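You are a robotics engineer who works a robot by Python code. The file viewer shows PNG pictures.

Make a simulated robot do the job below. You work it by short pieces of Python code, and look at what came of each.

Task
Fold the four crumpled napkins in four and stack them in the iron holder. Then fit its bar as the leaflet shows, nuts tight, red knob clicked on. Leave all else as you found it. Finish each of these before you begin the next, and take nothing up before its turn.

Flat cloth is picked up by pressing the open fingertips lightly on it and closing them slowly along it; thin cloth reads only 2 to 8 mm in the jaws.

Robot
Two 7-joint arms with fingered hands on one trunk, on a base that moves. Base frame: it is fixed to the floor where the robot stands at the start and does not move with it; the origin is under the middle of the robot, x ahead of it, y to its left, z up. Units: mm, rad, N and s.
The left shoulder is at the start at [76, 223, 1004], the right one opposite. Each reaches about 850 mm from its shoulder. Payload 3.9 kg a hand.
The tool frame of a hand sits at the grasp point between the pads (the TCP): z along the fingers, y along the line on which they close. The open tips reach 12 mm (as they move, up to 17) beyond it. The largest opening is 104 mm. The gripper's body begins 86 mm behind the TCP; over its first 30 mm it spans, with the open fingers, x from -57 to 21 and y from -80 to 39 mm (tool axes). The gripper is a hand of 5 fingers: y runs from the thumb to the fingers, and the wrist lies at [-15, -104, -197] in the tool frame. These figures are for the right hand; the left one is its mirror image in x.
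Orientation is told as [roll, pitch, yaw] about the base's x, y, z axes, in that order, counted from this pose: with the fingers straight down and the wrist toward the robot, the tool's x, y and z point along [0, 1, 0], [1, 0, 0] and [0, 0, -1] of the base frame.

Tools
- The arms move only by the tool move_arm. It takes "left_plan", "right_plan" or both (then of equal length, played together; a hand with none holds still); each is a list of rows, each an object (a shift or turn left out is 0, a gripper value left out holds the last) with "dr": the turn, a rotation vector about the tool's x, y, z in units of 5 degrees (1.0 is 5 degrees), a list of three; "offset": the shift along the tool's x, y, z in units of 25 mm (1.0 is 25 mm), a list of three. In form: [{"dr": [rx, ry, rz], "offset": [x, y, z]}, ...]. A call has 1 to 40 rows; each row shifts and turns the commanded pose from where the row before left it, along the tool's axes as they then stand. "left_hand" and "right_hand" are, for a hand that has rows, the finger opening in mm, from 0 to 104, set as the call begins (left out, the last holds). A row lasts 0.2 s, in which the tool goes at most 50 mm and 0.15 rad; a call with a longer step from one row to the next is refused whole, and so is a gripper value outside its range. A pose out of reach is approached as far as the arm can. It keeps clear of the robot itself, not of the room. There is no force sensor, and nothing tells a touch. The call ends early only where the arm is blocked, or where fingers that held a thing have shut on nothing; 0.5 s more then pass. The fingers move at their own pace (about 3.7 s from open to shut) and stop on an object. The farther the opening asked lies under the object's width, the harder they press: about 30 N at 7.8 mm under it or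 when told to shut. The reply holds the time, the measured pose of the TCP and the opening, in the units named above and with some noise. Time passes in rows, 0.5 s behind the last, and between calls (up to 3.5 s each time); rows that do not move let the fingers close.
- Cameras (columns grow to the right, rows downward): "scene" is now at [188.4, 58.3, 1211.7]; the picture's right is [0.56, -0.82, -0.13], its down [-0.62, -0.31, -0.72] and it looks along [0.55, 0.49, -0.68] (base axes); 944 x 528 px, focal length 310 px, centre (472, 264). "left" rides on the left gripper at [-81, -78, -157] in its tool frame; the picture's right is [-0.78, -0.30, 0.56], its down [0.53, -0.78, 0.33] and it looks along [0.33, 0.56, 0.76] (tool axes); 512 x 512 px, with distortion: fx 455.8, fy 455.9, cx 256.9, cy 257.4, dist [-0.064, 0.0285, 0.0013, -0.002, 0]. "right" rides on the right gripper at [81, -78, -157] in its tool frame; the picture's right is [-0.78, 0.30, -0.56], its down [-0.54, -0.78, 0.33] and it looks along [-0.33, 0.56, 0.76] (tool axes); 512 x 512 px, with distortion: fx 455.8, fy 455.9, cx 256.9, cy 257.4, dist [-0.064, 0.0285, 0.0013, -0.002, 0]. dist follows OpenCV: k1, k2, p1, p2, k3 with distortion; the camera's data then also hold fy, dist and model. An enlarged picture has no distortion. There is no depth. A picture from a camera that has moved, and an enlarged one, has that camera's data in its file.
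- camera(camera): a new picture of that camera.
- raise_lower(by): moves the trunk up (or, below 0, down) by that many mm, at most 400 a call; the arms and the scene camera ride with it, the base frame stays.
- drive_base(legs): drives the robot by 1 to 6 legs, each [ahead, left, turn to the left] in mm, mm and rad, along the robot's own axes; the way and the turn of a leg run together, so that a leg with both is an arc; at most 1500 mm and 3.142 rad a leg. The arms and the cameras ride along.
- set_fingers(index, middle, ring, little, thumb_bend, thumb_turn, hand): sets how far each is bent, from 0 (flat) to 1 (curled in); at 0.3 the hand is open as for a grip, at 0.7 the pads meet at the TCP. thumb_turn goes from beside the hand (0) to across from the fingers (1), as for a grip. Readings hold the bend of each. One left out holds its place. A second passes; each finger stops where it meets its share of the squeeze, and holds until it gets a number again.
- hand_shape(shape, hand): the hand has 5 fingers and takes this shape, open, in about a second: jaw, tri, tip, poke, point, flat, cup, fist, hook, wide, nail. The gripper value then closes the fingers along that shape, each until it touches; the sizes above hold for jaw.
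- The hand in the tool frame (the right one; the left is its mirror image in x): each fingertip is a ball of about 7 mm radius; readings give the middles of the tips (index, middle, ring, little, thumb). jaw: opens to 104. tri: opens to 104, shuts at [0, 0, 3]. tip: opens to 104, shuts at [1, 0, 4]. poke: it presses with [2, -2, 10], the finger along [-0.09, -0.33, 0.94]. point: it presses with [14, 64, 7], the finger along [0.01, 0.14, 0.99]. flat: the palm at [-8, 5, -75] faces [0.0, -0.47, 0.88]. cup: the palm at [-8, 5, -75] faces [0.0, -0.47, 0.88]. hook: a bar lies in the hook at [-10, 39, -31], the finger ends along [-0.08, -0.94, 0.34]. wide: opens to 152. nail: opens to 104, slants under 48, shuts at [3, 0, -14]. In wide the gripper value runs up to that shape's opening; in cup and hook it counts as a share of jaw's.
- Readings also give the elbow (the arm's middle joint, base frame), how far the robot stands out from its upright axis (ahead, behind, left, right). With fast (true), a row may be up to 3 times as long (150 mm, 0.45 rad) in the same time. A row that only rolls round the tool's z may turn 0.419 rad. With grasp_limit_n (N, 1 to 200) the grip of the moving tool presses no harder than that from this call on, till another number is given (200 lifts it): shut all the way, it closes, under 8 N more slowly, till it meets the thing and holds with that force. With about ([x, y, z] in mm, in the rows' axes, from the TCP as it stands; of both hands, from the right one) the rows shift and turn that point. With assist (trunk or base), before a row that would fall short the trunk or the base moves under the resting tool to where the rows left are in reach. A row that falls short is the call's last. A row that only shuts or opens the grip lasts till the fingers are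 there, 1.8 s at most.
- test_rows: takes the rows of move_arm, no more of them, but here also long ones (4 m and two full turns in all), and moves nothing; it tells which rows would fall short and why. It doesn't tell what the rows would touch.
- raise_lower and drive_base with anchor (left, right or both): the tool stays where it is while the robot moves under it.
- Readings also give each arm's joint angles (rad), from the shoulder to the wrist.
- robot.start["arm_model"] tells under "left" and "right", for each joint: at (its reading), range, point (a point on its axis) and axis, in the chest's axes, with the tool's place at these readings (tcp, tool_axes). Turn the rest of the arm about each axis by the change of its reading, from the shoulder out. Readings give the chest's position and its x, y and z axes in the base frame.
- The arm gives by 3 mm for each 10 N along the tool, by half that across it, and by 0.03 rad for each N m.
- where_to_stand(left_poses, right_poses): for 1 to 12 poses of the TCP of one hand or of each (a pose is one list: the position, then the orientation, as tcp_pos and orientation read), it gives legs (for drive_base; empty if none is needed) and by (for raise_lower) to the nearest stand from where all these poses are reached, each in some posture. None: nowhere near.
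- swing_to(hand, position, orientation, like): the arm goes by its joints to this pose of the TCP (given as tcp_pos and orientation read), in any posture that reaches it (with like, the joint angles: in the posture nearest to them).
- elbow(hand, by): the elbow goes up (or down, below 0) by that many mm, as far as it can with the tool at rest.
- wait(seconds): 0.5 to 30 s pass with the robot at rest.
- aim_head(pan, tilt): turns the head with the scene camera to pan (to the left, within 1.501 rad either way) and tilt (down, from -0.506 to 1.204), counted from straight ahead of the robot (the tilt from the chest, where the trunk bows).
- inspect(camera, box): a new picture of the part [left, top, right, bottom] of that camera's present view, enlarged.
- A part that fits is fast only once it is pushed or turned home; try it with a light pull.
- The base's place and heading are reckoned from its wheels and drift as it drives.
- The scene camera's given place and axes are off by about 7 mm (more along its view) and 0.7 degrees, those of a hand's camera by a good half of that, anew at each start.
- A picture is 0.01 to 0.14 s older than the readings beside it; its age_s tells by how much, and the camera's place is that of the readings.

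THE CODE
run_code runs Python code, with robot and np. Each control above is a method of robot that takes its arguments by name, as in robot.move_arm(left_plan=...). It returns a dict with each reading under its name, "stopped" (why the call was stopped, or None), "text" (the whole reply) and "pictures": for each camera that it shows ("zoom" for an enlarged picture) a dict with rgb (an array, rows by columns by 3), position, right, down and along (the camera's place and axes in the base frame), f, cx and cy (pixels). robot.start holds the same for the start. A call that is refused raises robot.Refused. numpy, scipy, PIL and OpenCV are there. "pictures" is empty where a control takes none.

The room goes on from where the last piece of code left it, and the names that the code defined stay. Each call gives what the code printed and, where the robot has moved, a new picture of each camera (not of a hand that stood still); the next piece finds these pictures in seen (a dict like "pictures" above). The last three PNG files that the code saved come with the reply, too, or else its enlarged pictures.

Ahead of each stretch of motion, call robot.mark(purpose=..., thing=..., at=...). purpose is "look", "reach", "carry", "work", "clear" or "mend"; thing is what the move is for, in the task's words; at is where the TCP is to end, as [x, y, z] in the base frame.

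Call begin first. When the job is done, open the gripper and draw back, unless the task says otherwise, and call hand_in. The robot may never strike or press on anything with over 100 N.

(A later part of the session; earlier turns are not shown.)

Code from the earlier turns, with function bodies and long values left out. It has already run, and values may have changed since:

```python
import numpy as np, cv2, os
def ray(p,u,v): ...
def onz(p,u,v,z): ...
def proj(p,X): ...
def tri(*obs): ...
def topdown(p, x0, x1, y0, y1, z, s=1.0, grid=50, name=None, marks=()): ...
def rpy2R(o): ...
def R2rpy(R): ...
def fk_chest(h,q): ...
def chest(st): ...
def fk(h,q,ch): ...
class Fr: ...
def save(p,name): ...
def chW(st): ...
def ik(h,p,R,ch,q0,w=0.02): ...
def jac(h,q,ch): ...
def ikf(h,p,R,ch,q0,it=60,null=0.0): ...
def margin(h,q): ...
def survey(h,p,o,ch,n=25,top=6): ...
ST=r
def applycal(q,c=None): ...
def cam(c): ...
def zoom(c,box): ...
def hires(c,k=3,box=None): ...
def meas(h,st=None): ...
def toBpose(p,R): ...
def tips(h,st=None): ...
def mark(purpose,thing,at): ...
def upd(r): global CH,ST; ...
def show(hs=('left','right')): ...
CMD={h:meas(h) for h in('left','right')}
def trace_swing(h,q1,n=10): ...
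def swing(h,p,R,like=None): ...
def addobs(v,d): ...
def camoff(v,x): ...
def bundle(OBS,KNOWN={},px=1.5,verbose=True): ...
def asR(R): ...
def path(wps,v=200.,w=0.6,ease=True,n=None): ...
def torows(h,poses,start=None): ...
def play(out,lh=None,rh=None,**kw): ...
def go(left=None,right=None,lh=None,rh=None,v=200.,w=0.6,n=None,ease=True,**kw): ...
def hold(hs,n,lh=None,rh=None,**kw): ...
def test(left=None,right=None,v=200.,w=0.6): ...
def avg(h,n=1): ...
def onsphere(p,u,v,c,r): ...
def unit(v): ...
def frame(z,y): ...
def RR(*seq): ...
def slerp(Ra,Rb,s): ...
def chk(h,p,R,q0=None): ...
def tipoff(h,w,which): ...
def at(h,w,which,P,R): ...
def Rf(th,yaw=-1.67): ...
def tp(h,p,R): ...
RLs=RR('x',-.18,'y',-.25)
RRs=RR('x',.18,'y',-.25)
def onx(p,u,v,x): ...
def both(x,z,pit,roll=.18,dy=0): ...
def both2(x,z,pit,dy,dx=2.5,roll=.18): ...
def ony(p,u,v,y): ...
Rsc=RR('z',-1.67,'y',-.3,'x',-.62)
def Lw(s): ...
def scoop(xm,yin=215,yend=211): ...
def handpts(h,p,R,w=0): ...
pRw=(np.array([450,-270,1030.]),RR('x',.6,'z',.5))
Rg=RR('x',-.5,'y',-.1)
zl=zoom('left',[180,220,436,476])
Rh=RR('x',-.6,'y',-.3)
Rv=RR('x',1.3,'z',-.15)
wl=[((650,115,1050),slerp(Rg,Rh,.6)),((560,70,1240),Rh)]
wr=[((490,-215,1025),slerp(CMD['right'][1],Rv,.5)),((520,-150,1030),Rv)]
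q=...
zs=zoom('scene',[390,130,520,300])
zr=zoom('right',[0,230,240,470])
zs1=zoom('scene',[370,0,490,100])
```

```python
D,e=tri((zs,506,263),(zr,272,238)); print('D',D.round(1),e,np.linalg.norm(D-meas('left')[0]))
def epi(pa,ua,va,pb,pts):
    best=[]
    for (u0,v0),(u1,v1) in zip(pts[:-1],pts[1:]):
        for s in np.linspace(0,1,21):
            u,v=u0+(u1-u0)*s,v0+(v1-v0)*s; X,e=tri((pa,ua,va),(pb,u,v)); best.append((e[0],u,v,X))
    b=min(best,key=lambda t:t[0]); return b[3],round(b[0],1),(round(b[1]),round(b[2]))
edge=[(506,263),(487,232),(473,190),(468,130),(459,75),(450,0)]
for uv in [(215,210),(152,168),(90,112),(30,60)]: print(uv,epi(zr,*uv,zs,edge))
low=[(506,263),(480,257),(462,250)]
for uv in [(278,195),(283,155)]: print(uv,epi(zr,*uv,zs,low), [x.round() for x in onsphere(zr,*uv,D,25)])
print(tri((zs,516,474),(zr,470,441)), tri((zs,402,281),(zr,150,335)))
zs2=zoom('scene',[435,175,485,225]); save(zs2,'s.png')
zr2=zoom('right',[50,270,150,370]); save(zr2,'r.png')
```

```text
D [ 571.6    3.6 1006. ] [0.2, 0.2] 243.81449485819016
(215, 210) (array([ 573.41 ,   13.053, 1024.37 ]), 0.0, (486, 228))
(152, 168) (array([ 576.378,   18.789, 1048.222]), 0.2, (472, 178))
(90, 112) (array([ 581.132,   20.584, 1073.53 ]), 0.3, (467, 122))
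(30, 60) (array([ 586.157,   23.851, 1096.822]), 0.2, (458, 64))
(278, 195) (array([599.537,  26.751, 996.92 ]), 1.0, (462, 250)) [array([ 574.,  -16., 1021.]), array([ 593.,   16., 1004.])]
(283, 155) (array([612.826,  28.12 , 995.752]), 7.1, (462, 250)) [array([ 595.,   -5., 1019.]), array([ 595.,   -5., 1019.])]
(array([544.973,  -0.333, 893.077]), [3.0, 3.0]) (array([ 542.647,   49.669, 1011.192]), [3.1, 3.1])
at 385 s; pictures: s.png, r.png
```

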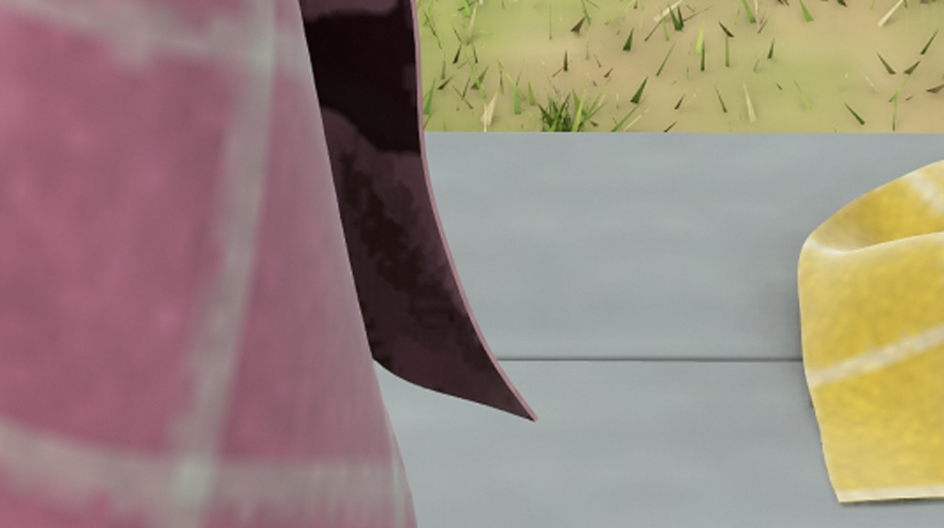

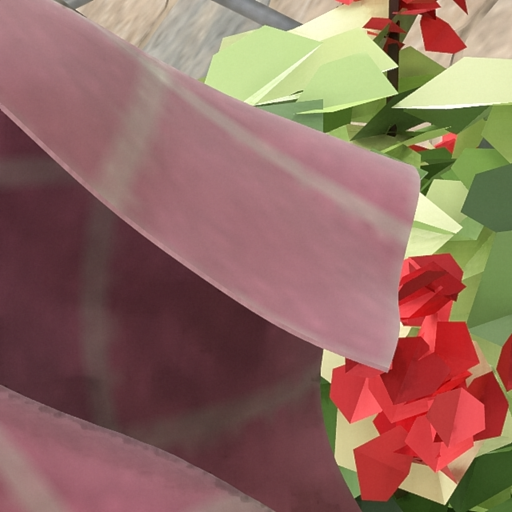

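```python
sil=[(410,20),(432,120),(448,200),(463,262),(475,320),(492,385),(505,440)]
for uv in [(65,225),(130,258),(215,293),(275,325),(320,362),(400,400)]: print(uv,epi(zr,*uv,zs,sil))
print(tri((zs,425,152),(zr,0,412)),tri((zs,372,400),(zr,210,465)),tri((zs,440,396),(zr,337,388)))
print([x.round(1) for x in onsphere(zr2,405,232,D,47)], [x.round(1) for x in onsphere(zr2,405,232,D,44)])
```

```text
(65, 225) (array([ 549.85 ,   28.844, 1059.477]), 0.1, (445, 184))
(130, 258) (array([ 550.213,   25.546, 1037.655]), 0.3, (455, 228))
(215, 293) (array([ 553.027,   21.284, 1007.378]), 0.0, (467, 282))
(275, 325) (array([553.146,  17.911, 983.47 ]), 0.3, (476, 323))
(320, 362) (array([548.239,  13.296, 963.573]), 0.1, (486, 362))
(400, 400) (array([549.052,   7.416, 928.259]), 0.2, (499, 415))
(array([ 503.845,   26.936, 1071.453]), [23.7, 23.7]) (array([518.931,  65.358, 960.304]), [3.0, 3.0]) (array([554.084,  37.733, 935.738]), [0.7, 0.7])
[array([ 567.4,  -34.9, 1032.6]), array([608.3,  31.6, 997.2])] [array([ 568.9,  -32.3, 1031.3]), array([606.7,  29. , 998.6])]
at 385 s; pictures: none, as the robot has not moved
```

```python
el=unit(np.array([.79,.59,-.18])); eu=unit(np.array([.1,.42,.9])); n=unit(np.cross(el,eu))
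f=unit(np.array([.5,.85,-.15])); RD=frame(f,unit(np.array([.85,-.5,.1])))
Pt=D+15*el+16*eu-10*n
ax=unit(np.array([.68,.72,-.1]))
wr=[at('right',30,'t',Pt-45*ax,RD),at('right',30,'t',Pt,RD)]
q=None
for p,R in wr: q=chk('right',p,R,q)
mark('reach','pink napkin',wr[-1][0])
go(right=wr,rh=30,v=[150,70])
show(['right'])
zs=zoom('scene',[410,160,530,260]); save(zs,'s.png')
zr=zoom('right',[120,220,376,476]); save(zr,'r.png')
```

```text
right [ 566.  -20. 1022.] [ 0.86  0.34 -0.58  2.18  0.13 -1.09  1.93] e 0.0 0.000 m 0.34 elb [ 270. -325.  812.] wr [ 377. -140. 1027.]
right [ 597.   12. 1018.] [ 0.85  0.16 -0.54  2.03  0.07 -1.05  1.8 ] e 0.0 0.000 m 0.49 elb [ 277. -267.  801.] wr [ 408. -107. 1022.]
right p [ 598.9   12.5 1018.4] rpy [ 1.421 -0.098 -0.519] err [1.7 0.1 0.7] [ 0.002 -0.    -0.002] w 29.2 q [ 1.37  0.59 -1.2   2.03  0.03 -1.01  2.61] elb [ 326. -389.  948.]
at 387 s; pictures: scene, right, s.png, r.png
```

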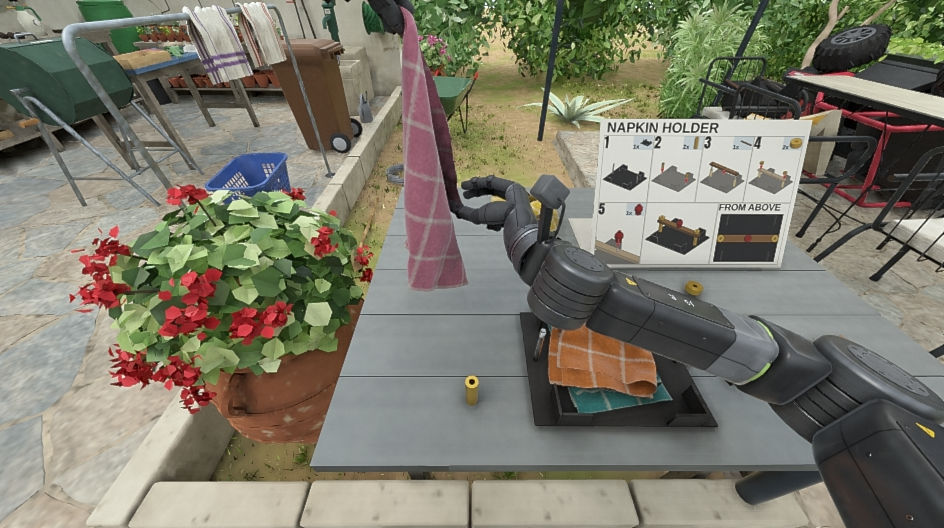

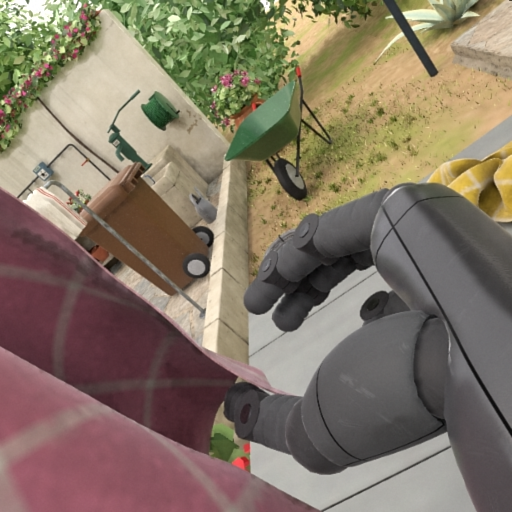

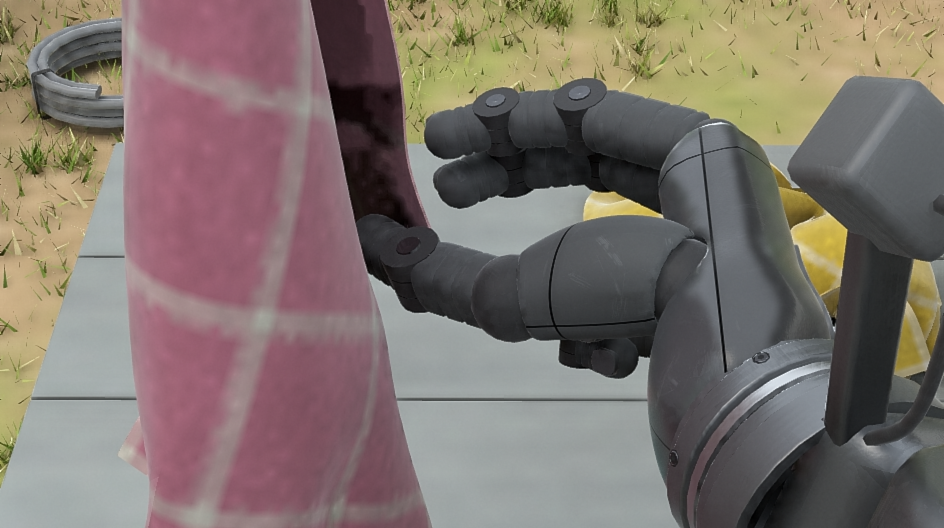

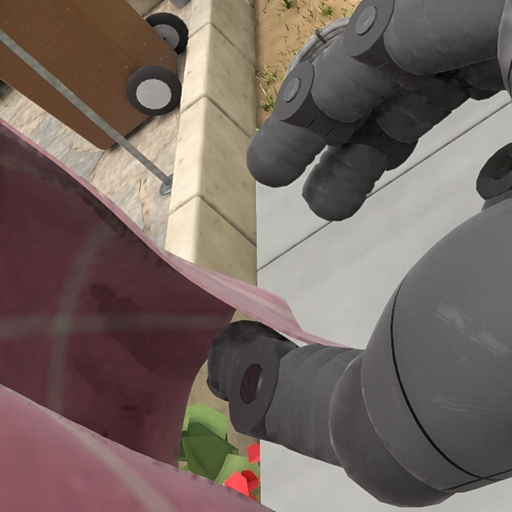

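```python
p,R=CMD['right']
go(right=[(p+R@np.array([0,-13,1]),R)],rh=0,n=4,ease=False,grasp_limit_n=12)
if ST['right_width']>4: hold(['right'],2)
print(ST['right_width'])
zr=zoom('right',[120,220,376,476]); save(zr,'r0.png')
p,R=CMD['right']
mark('work','pink napkin',(520,-33,1145))
go(right=[(p+[-8,-50,22],slerp(R,RRs,.12))],v=100)
zs=zoom('scene',[390,110,570,300]); save(zs,'s.png')
zr=zoom('right',[120,220,376,476]); save(zr,'r.png')
```

```text
0.0
at 390 s; pictures: scene, right, r0.png, s.png, r.png
```

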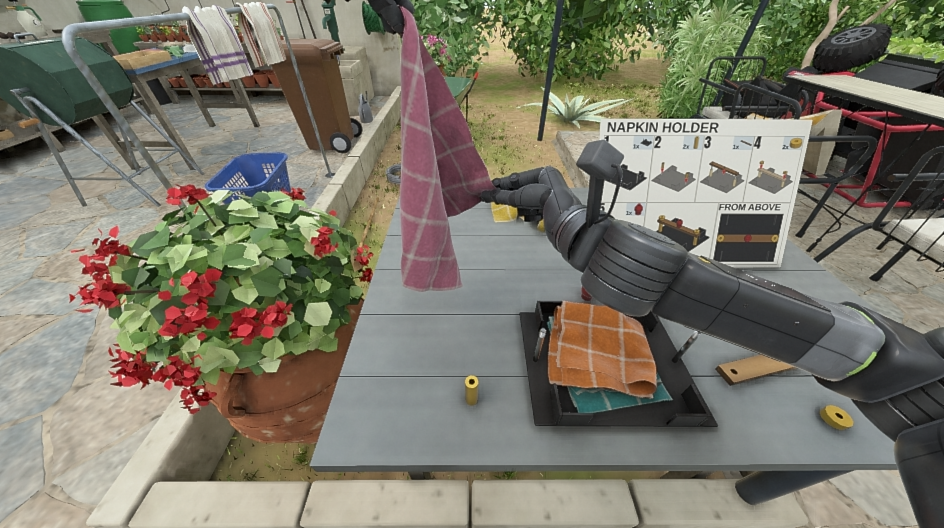

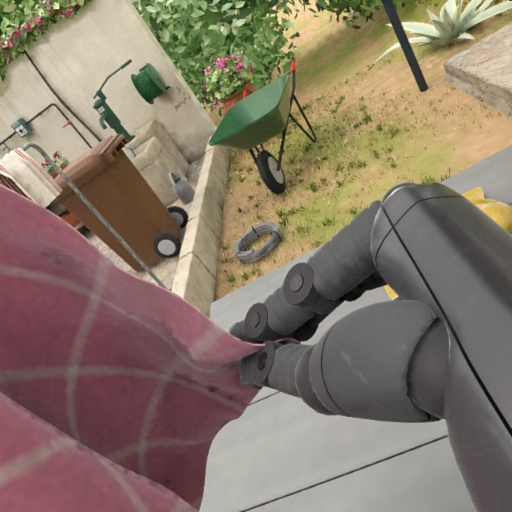

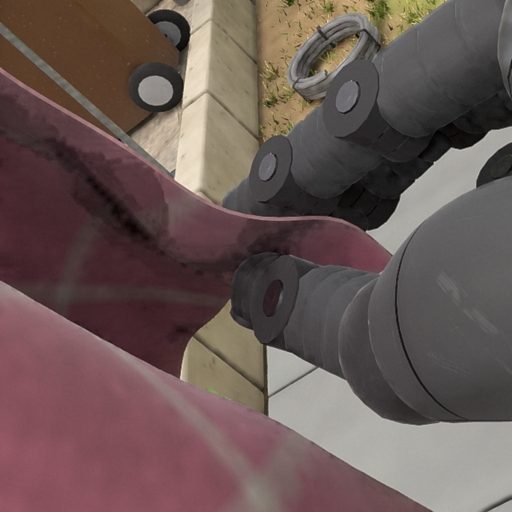

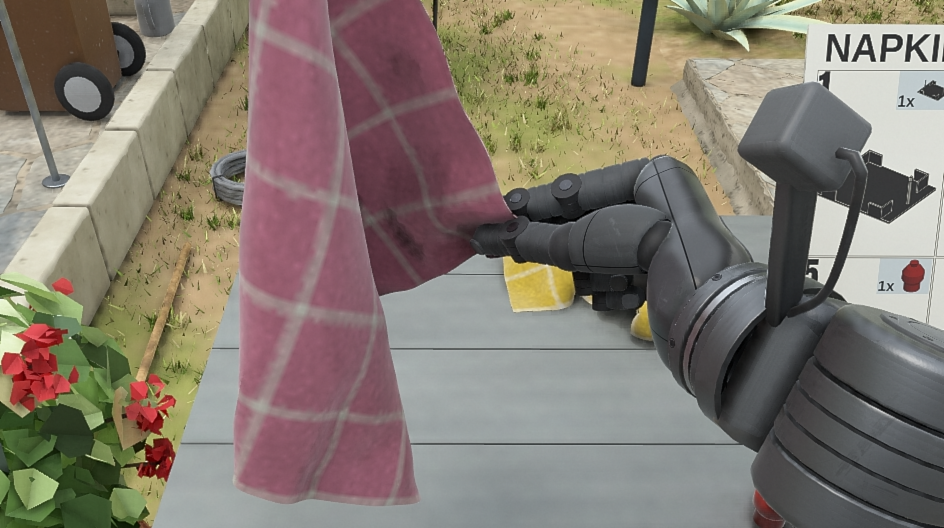

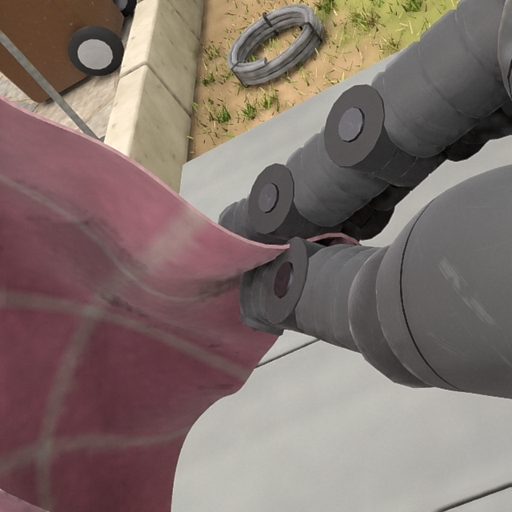

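```python
wl=[((540,150,1200),slerp(CMD['left'][1],RLs,.5)),((520,213,1145),RLs)]
wr=[((550,-42,1095),slerp(CMD['right'][1],RRs,.5)),((520,-37,1145),RRs)]
test(left=wl,right=wr)
go(left=wl,right=wr,v=150,w=.55)
show()
zs=zoom('scene',[220,70,600,370]); save(zs,'s.png')
```

```text
11 rows: every row is in reach
left fingertips at the last pose, as now bent (base frame): [[535.0, 1000.0, 1144.0], [529.0, 1020.0, 1140.0], [505.0, 1044.0, 1203.0], [501.0, 1056.0, 1205.0], [526.0, 1010.0, 1140.0]]
right fingertips at the last pose, as now bent (base frame): [[576.0, 776.0, 1144.0], [584.0, 760.0, 1140.0], [565.0, 727.0, 1203.0], [565.0, 714.0, 1204.0], [572.0, 764.0, 1140.0]]
left p [ 520.2  213.2 1145.9] rpy [-0.178 -0.248 -0.001] err [0.2 0.2 0.9] [ 0.002  0.002 -0.001] w 0.0 q [ 2.04  0.91 -1.03  1.87  1.33 -1.6   0.95] elb [ 263.  472. 1116.]
right p [ 521.8  -36.4 1145.7] rpy [ 0.18  -0.251  0.003] err [1.8 0.6 0.7] [ 0.    -0.001  0.003] w 0.0 q [ 2.26  0.5  -1.33  1.78  1.29 -1.54  1.32] elb [ 316. -364. 1194.]
at 396 s; pictures: scene, right, left, s.png
```

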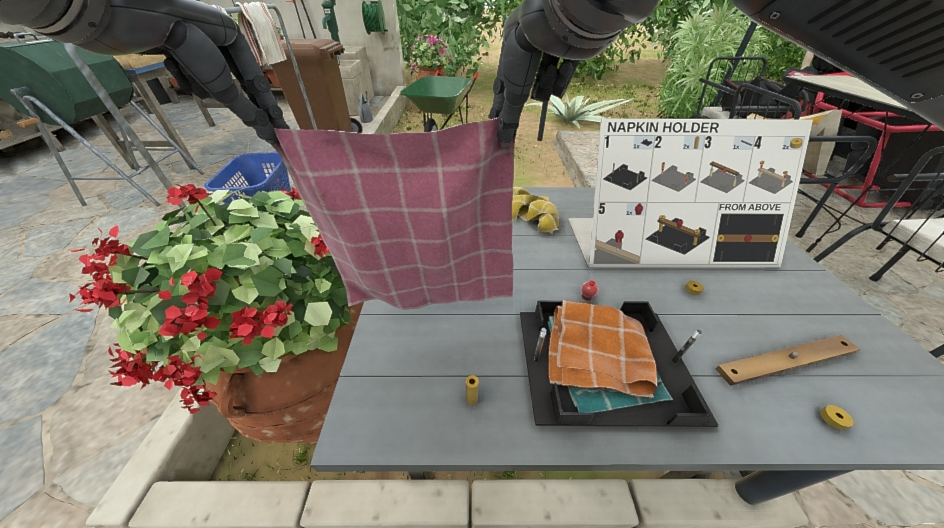

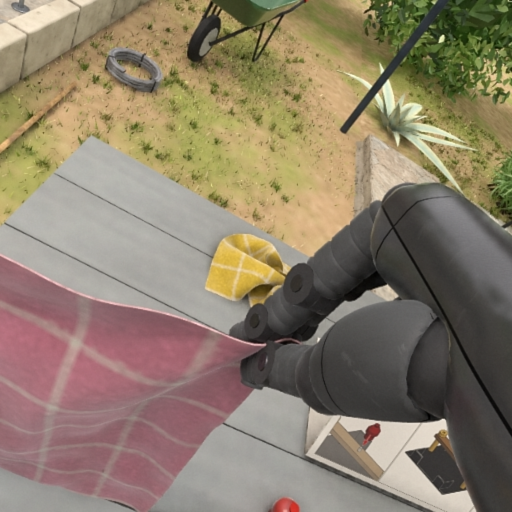

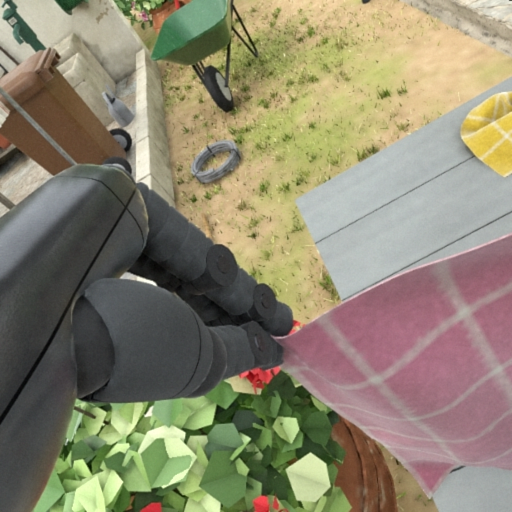

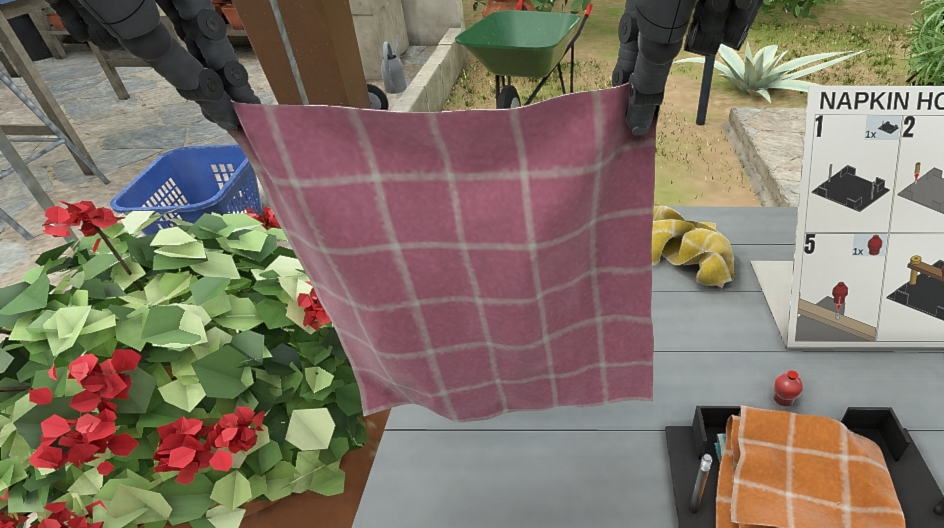

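```python
pl=cam('left'); pr=cam('right'); zs=zoom('scene',[220,70,600,370]); save(zs,'s.png')
for nm,a,p_,b in [('BL',(363,415),pl,(430,497)),('BR',(653,400),pr,(147,511)),('s1',(270,104),pl,(327,315)),('s2',(357,108),pl,(440,262)),('s5',(597,90),pr,(215,333)),('s4',(514,108),pr,(88,298)),('x11',(297,182),pl,(377,380))]:
    X,e=tri((zs,*a),(p_,*b)); print(nm,X.round(1),e)
for nm,uv in [('b1',(400,402)),('b2',(458,421)),('b3',(507,411)),('b4',(555,405)),('b5',(605,402)),('R1',(655,140)),('L1',(260,178))]: print(nm,onx(zs,*uv,520).round(1))
```

```text
BL [517.4 201.5 859.6] [1.2, 1.2]
BR [532.1 -75.3 867. ] [1.2, 1.2]
s1 [ 513.8  181.6 1146.7] [0.5, 0.5]
s2 [ 516.   132.6 1143.1] [1.0, 1.0]
s5 [ 509.7  -12.6 1157.1] [0.2, 0.2]
s4 [ 504.6   34.8 1148.3] [0.9, 0.9]
x11 [ 504.7  178.  1101.3] [0.1, 0.1]
b1 [520.  164.9 874.6]
b2 [520.  114.4 847.7]
b3 [520.   65.6 862.9]
b4 [520.   19.7 872. ]
b5 [520.  -27.2 876.8]
R1 [ 520.   -50.1 1124.1]
L1 [ 520.   210.1 1096.6]
at 396 s; pictures: s.png
```

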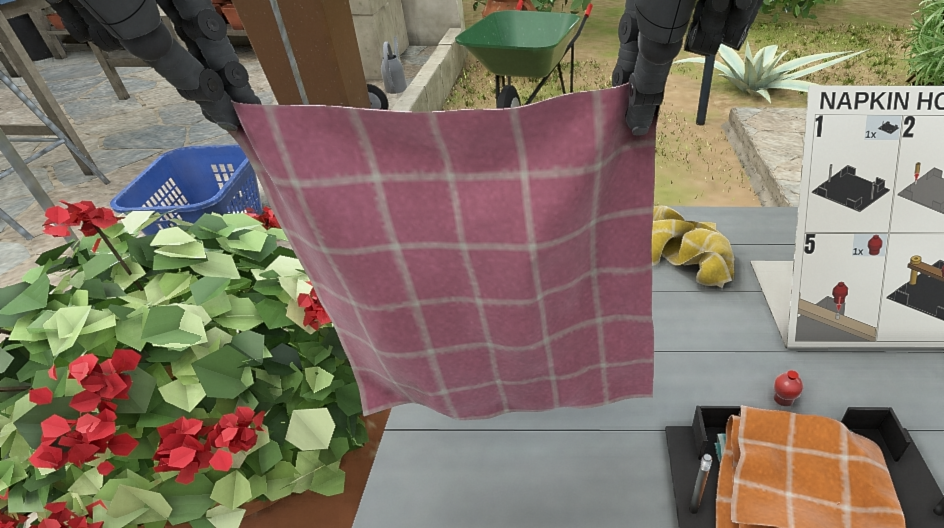

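```python
yl,yr=207.,-45.
def both(x,z,pit,dl=3,dr=-6,roll=.18,dy=0): return ((x,yl+dy,z+dl),RR('x',-roll,'y',pit)),((x,yr+dy,z+dr),RR('x',roll,'y',pit))
W=[both(546,1100,-.22),both(582,1062,-.2),both(650,1005,-.22),both(732,938,-.3)]
wl=[w[0] for w in W]; wr=[w[1] for w in W]
test(left=wl,right=wr,v=110)
mark('work','pink napkin',wl[-1][0])
go(left=wl,right=wr,v=110)
show()
zs=zoom('scene',[300,160,580,360]); save(zs,'s.png')
topdown(zs,480,800,-130,280,802,2,50,'t.png');
```

```text
15 rows: every row is in reach
left fingertips at the last pose, as now bent (base frame): [[744.0, 1033.0, 940.0], [738.0, 1051.0, 936.0], [712.0, 1076.0, 998.0], [708.0, 1088.0, 1000.0], [736.0, 1042.0, 936.0]]
right fingertips at the last pose, as now bent (base frame): [[786.0, 806.0, 932.0], [794.0, 791.0, 928.0], [772.0, 757.0, 989.0], [772.0, 744.0, 990.0], [783.0, 795.0, 927.0]]
left p [732.  207.  941.3] rpy [-0.182 -0.302 -0.002] err [-0.   0.   0.3] [-0.002 -0.002 -0.003] w 0.0 q [ 1.64  0.69 -1.23  1.36  0.96 -0.96  0.77] elb [ 325.  418. 1023.]
right p [733.4 -44.  932.5] rpy [ 0.18  -0.297  0.001] err [1.4 1.  0.5] [-0.     0.003  0.001] w 0.0 q [ 1.82  0.36 -1.55  1.27  0.89 -0.96  1.16] elb [ 373. -320. 1067.]
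at 400 s; pictures: scene, right, left, s.png, t.png
```

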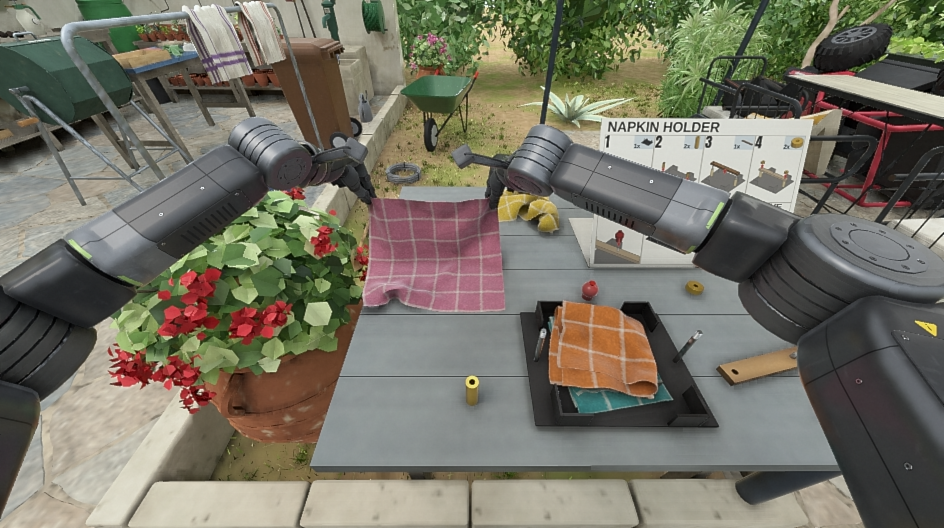

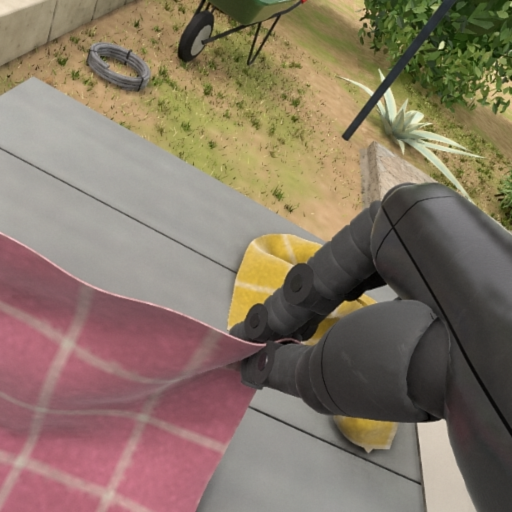

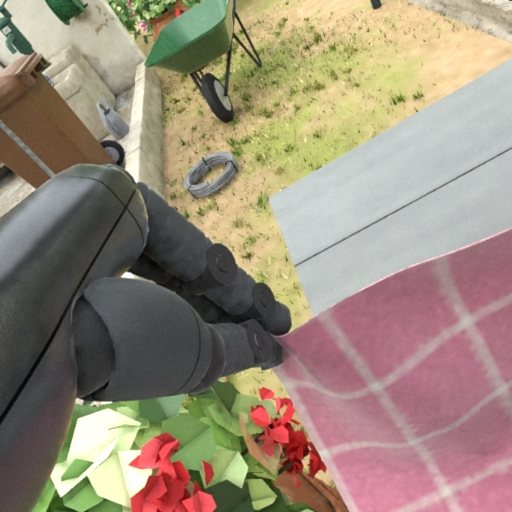

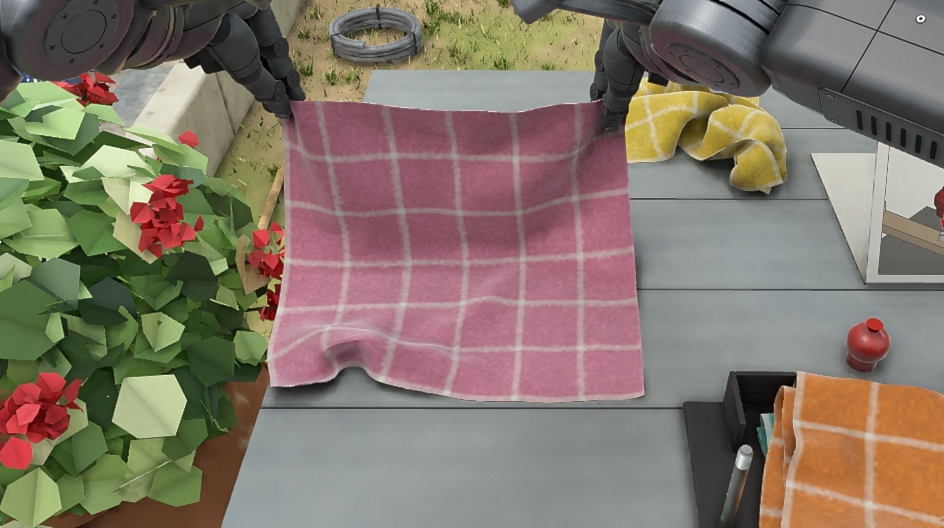

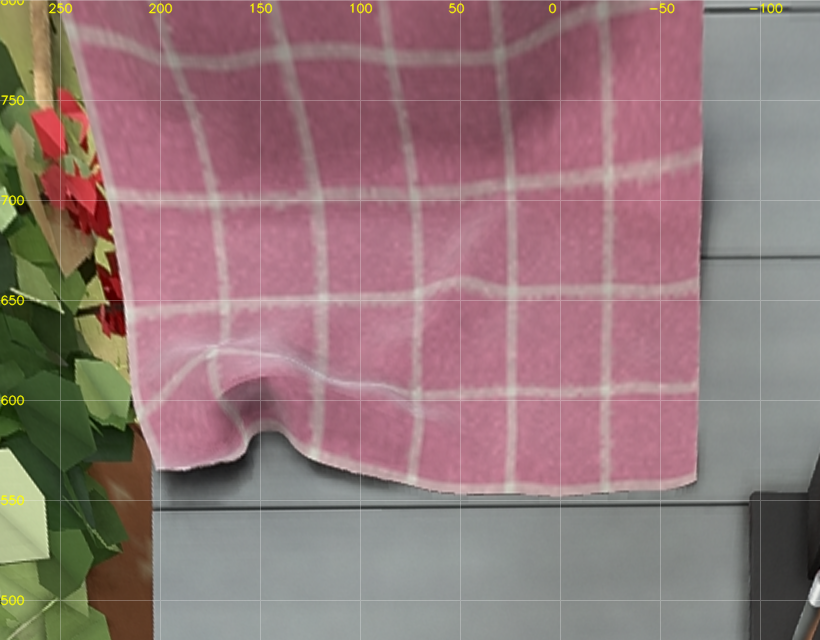

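```python
mark('mend','pink napkin',(732,220,941))
W=[both(640,1020,-.22,dy=4),both(560,1092,-.22,dy=20),both(512,1094,-.22,dy=32),both(530,1070,-.2,dy=30),both(582,1060,-.2,dy=16),both(655,1005,-.22,dy=13),both(734,938,-.3,dy=13)]
wl=[w[0] for w in W]; wr=[w[1] for w in W]
go(left=wl,right=wr,v=[150,150,100,70,80,110,110])
zs=zoom('scene',[300,160,580,360]); save(zs,'s.png')
topdown(zs,480,800,-130,280,802,2,50,'t.png');
```

```text
at 405 s; pictures: scene, right, left, s.png, t.png
```

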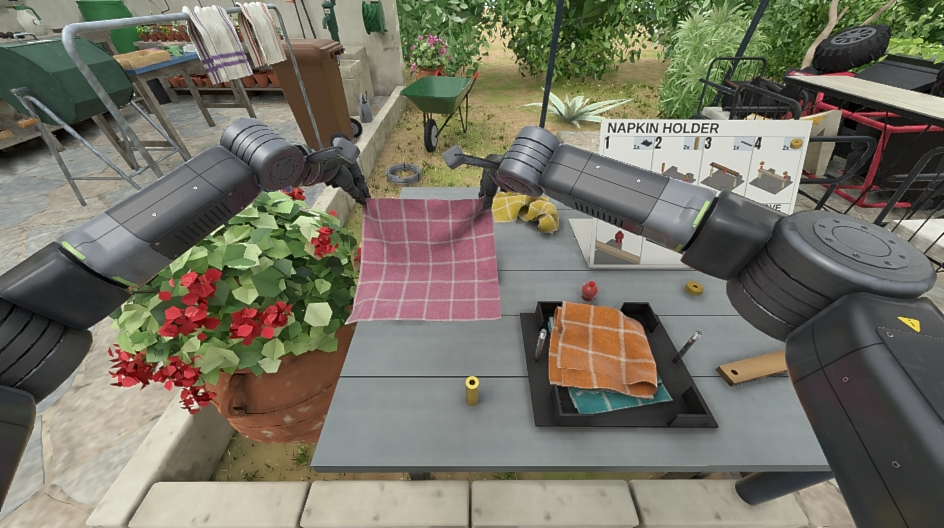

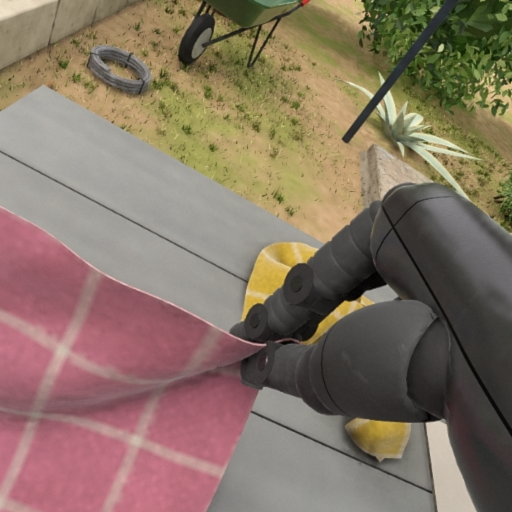

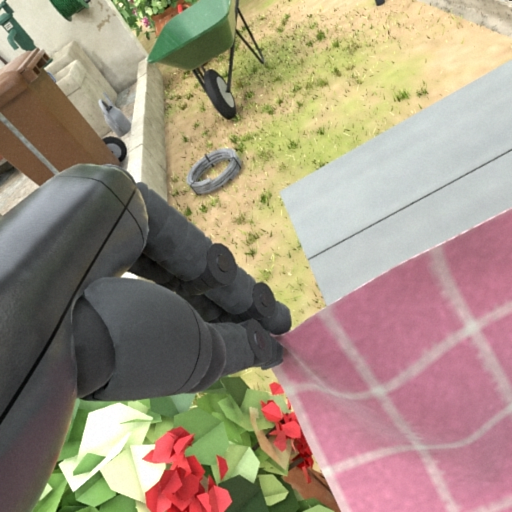

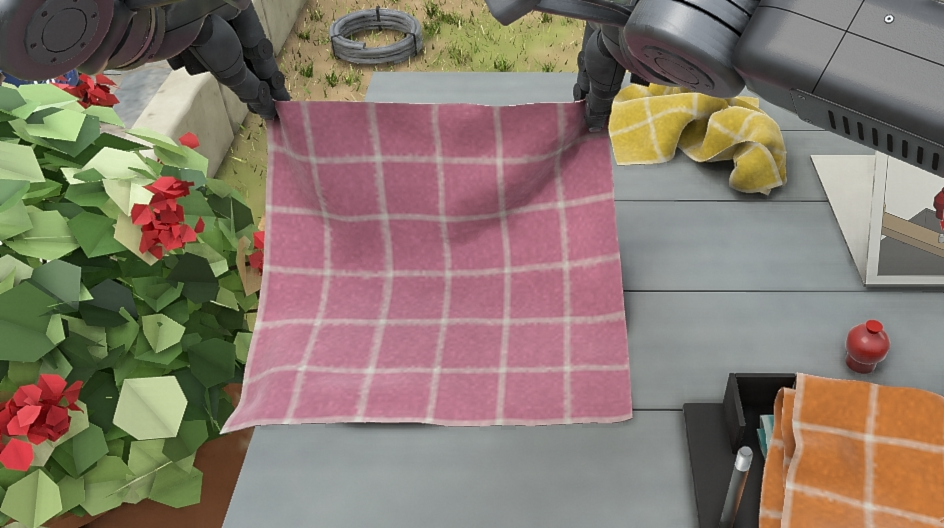

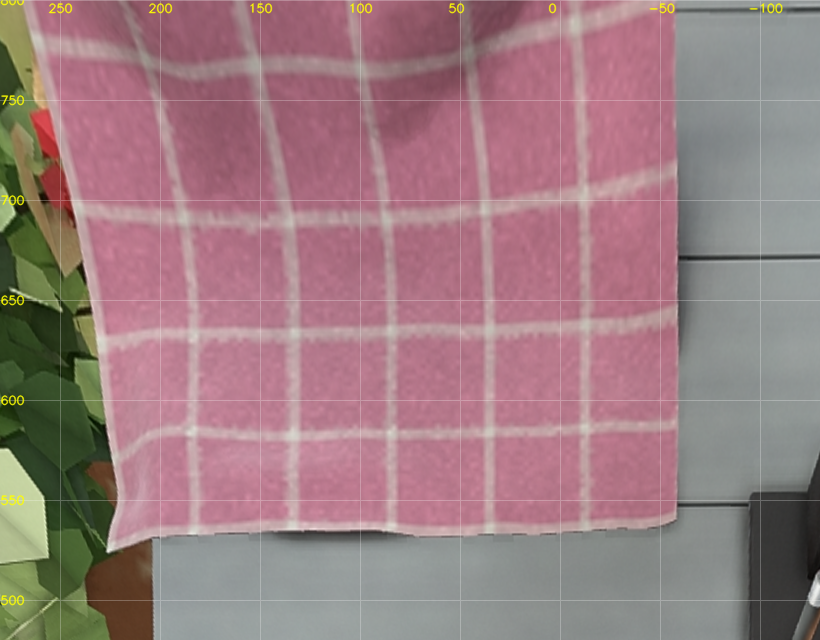

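```python
def both3(xl,xr,z,pit,dy,dl=0,dr=0,roll=.18): return ((xl,yl+dy,z+dl),RR('x',-roll,'y',pit)),((xr,yr+dy,z+dr),RR('x',roll,'y',pit))
W=[both3(660,668,918,-.36,9,3,-4),both3(598,612,870,-.42,7,2,-3),both3(556,572,823,-.42,6)]
wl=[w[0] for w in W]; wr=[w[1] for w in W]
mark('work','pink napkin',wl[-1][0])
go(left=wl,right=wr,v=100)
zs=zoom('scene',[300,220,560,380]); save(zs,'s.png')
topdown(zs,480,760,-130,280,808,2,50,'t.png');
```

```text
at 409 s; pictures: scene, right, left, s.png, t.png
```

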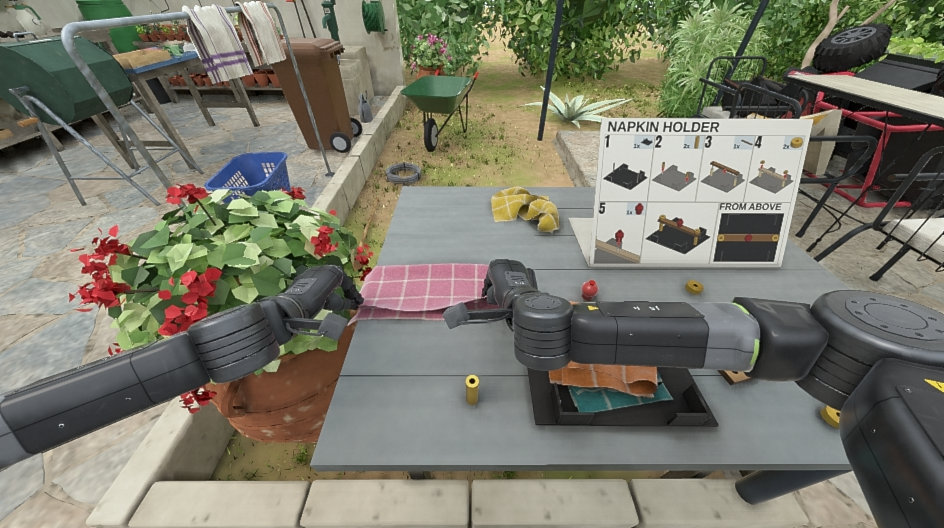

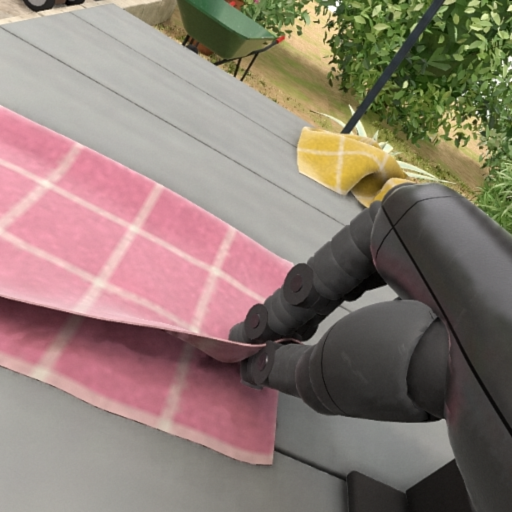

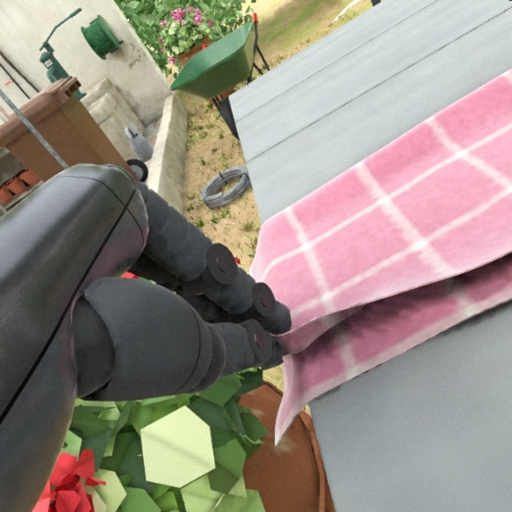

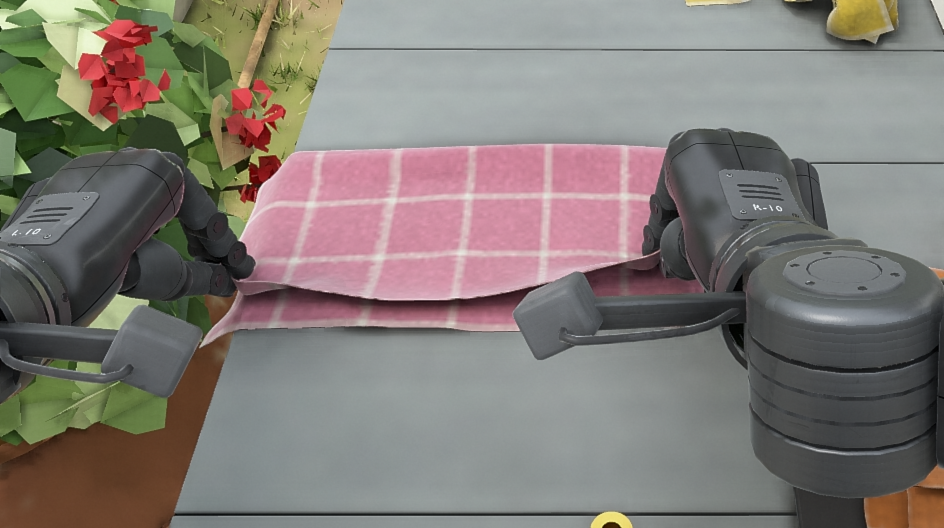

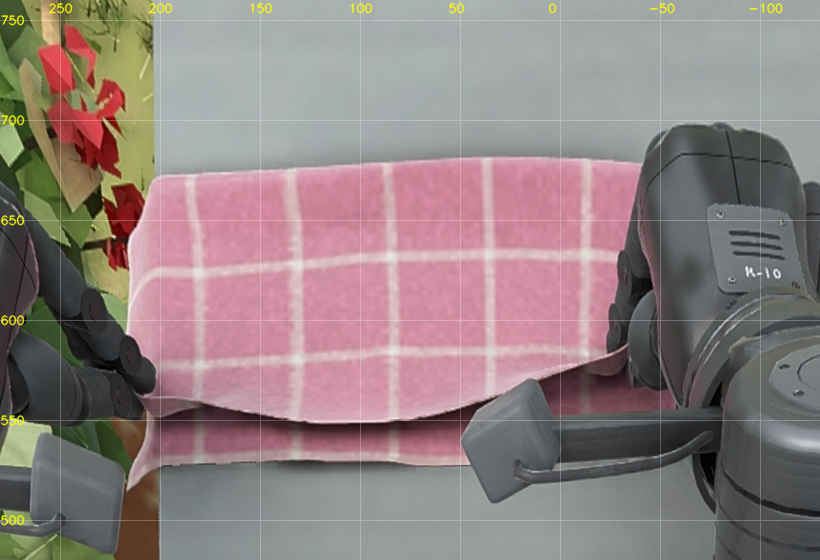

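```python
mark('clear','pink napkin',(600,230,836))
hold(['left','right'],1,lh=22,rh=22)
pl_,Rl_=CMD['left']; pr_,Rr_=CMD['right']
xm=604
ps=at('left',49,'t',(xm,257,815),Rsc)
go(left=[(pl_+[-12,4,26],Rl_),((560,250,885),slerp(Rl_,Rsc,.3))],right=[(pr_+[-12,-4,26],Rr_),((520,-130,965),RR('x',.4,'y',-.2,'z',.2))],v=[90,200])
pL0,RL0=CMD['left']
go(left=[ps],right=[pRw],lh=49,rh=40,v=200)
show()
zs=zoom('scene',[300,220,560,380]); save(zs,'s.png')
topdown(zs,480,760,-130,280,805,2,50,'t.png');
zl=zoom('left',[260,220,480,440]); save(zl,'l.png')
```

```text
left p [600.9 233.4 835.6] rpy [ 0.358 -0.585 -1.678] err [0.9 1.4 0. ] [0.003 0.005 0.003] w 48.2 q [ 1.25  0.86 -1.02  1.11  2.48 -1.23 -1.78] elb [264. 461. 946.]
right p [ 451.5 -270.1 1031.3] rpy [ 0.602 -0.007  0.497] err [ 1.5 -0.1  1.3] [ 0.005 -0.005 -0.003] w 38.9 q [ 1.95  1.32 -1.36  1.75  2.22 -1.27  0.19] elb [ 156. -535. 1069.]
at 415 s; pictures: scene, right, left, s.png, t.png, l.png
```

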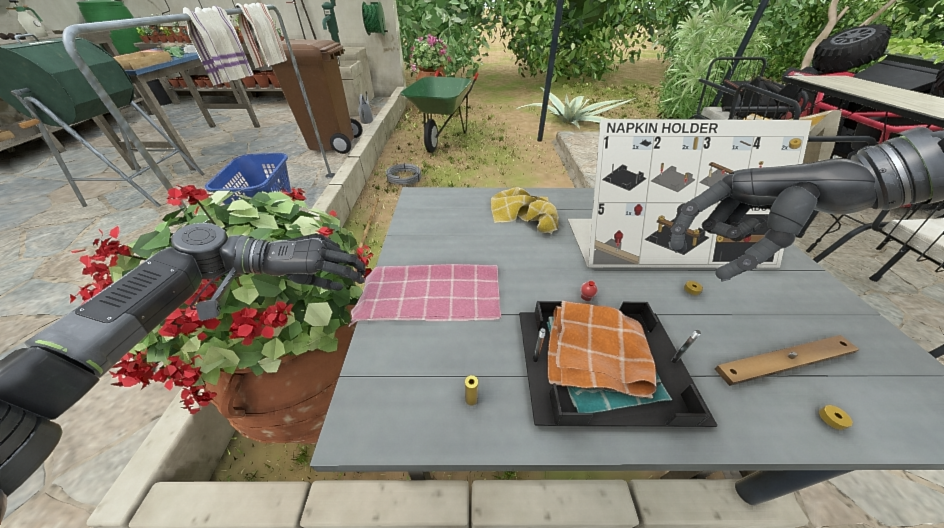

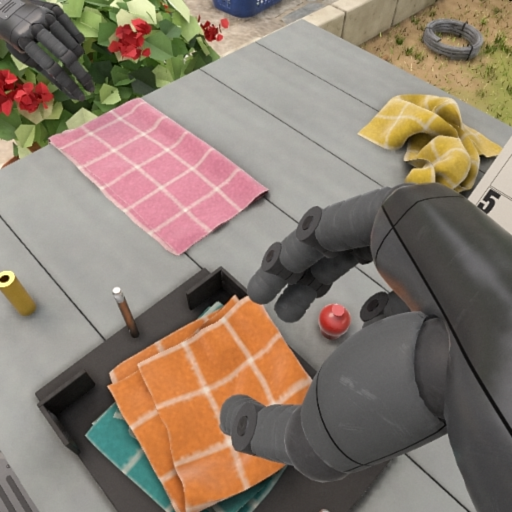

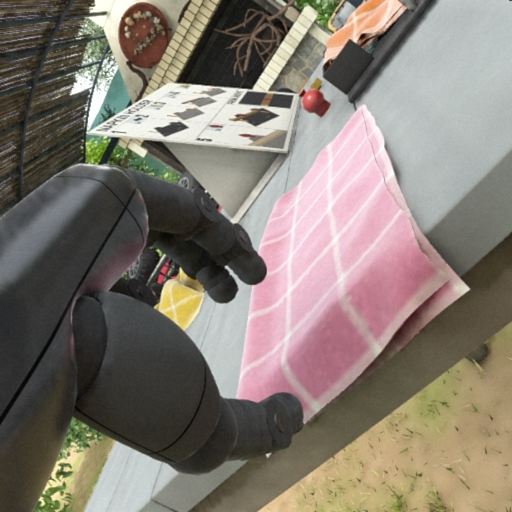

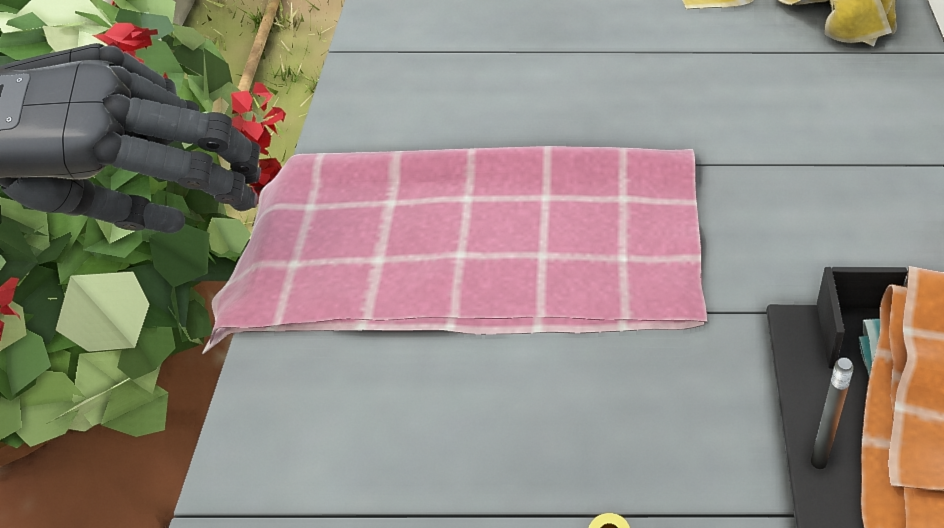

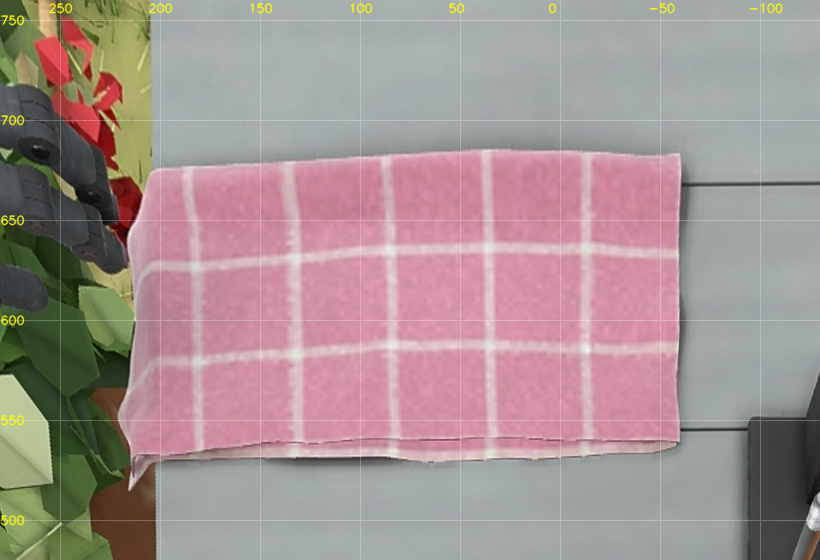

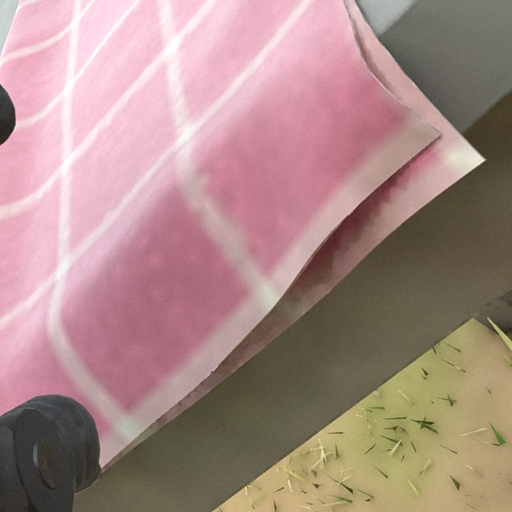

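```python
zs=zoom('scene',[330,250,410,340]); save(zs,'s.png')
zr=zoom('right',[30,80,160,210]); save(zr,'r.png')
for uv in [(485,160),(440,135),(275,308),(135,435),(55,335),(190,195)]:
    print(uv,[ony(zl,*uv,y).round() for y in (205,215,220,225)])
```

```text
(485, 160) [array([540., 205., 767.]), array([537., 215., 774.]), array([535., 220., 778.]), array([533., 225., 782.])]
(440, 135) [array([541., 205., 778.]), array([538., 215., 784.]), array([536., 220., 788.]), array([534., 225., 791.])]
(275, 308) [array([593., 205., 772.]), array([587., 215., 779.]), array([584., 220., 782.]), array([581., 225., 786.])]
(135, 435) [array([645., 205., 770.]), array([635., 215., 777.]), array([631., 220., 780.]), array([626., 225., 784.])]
(55, 335) [array([631., 205., 803.]), array([622., 215., 808.]), array([618., 220., 811.]), array([614., 225., 813.])]
(190, 195) [array([581., 205., 805.]), array([575., 215., 810.]), array([573., 220., 812.]), array([570., 225., 815.])]
at 415 s; pictures: s.png, r.png
```

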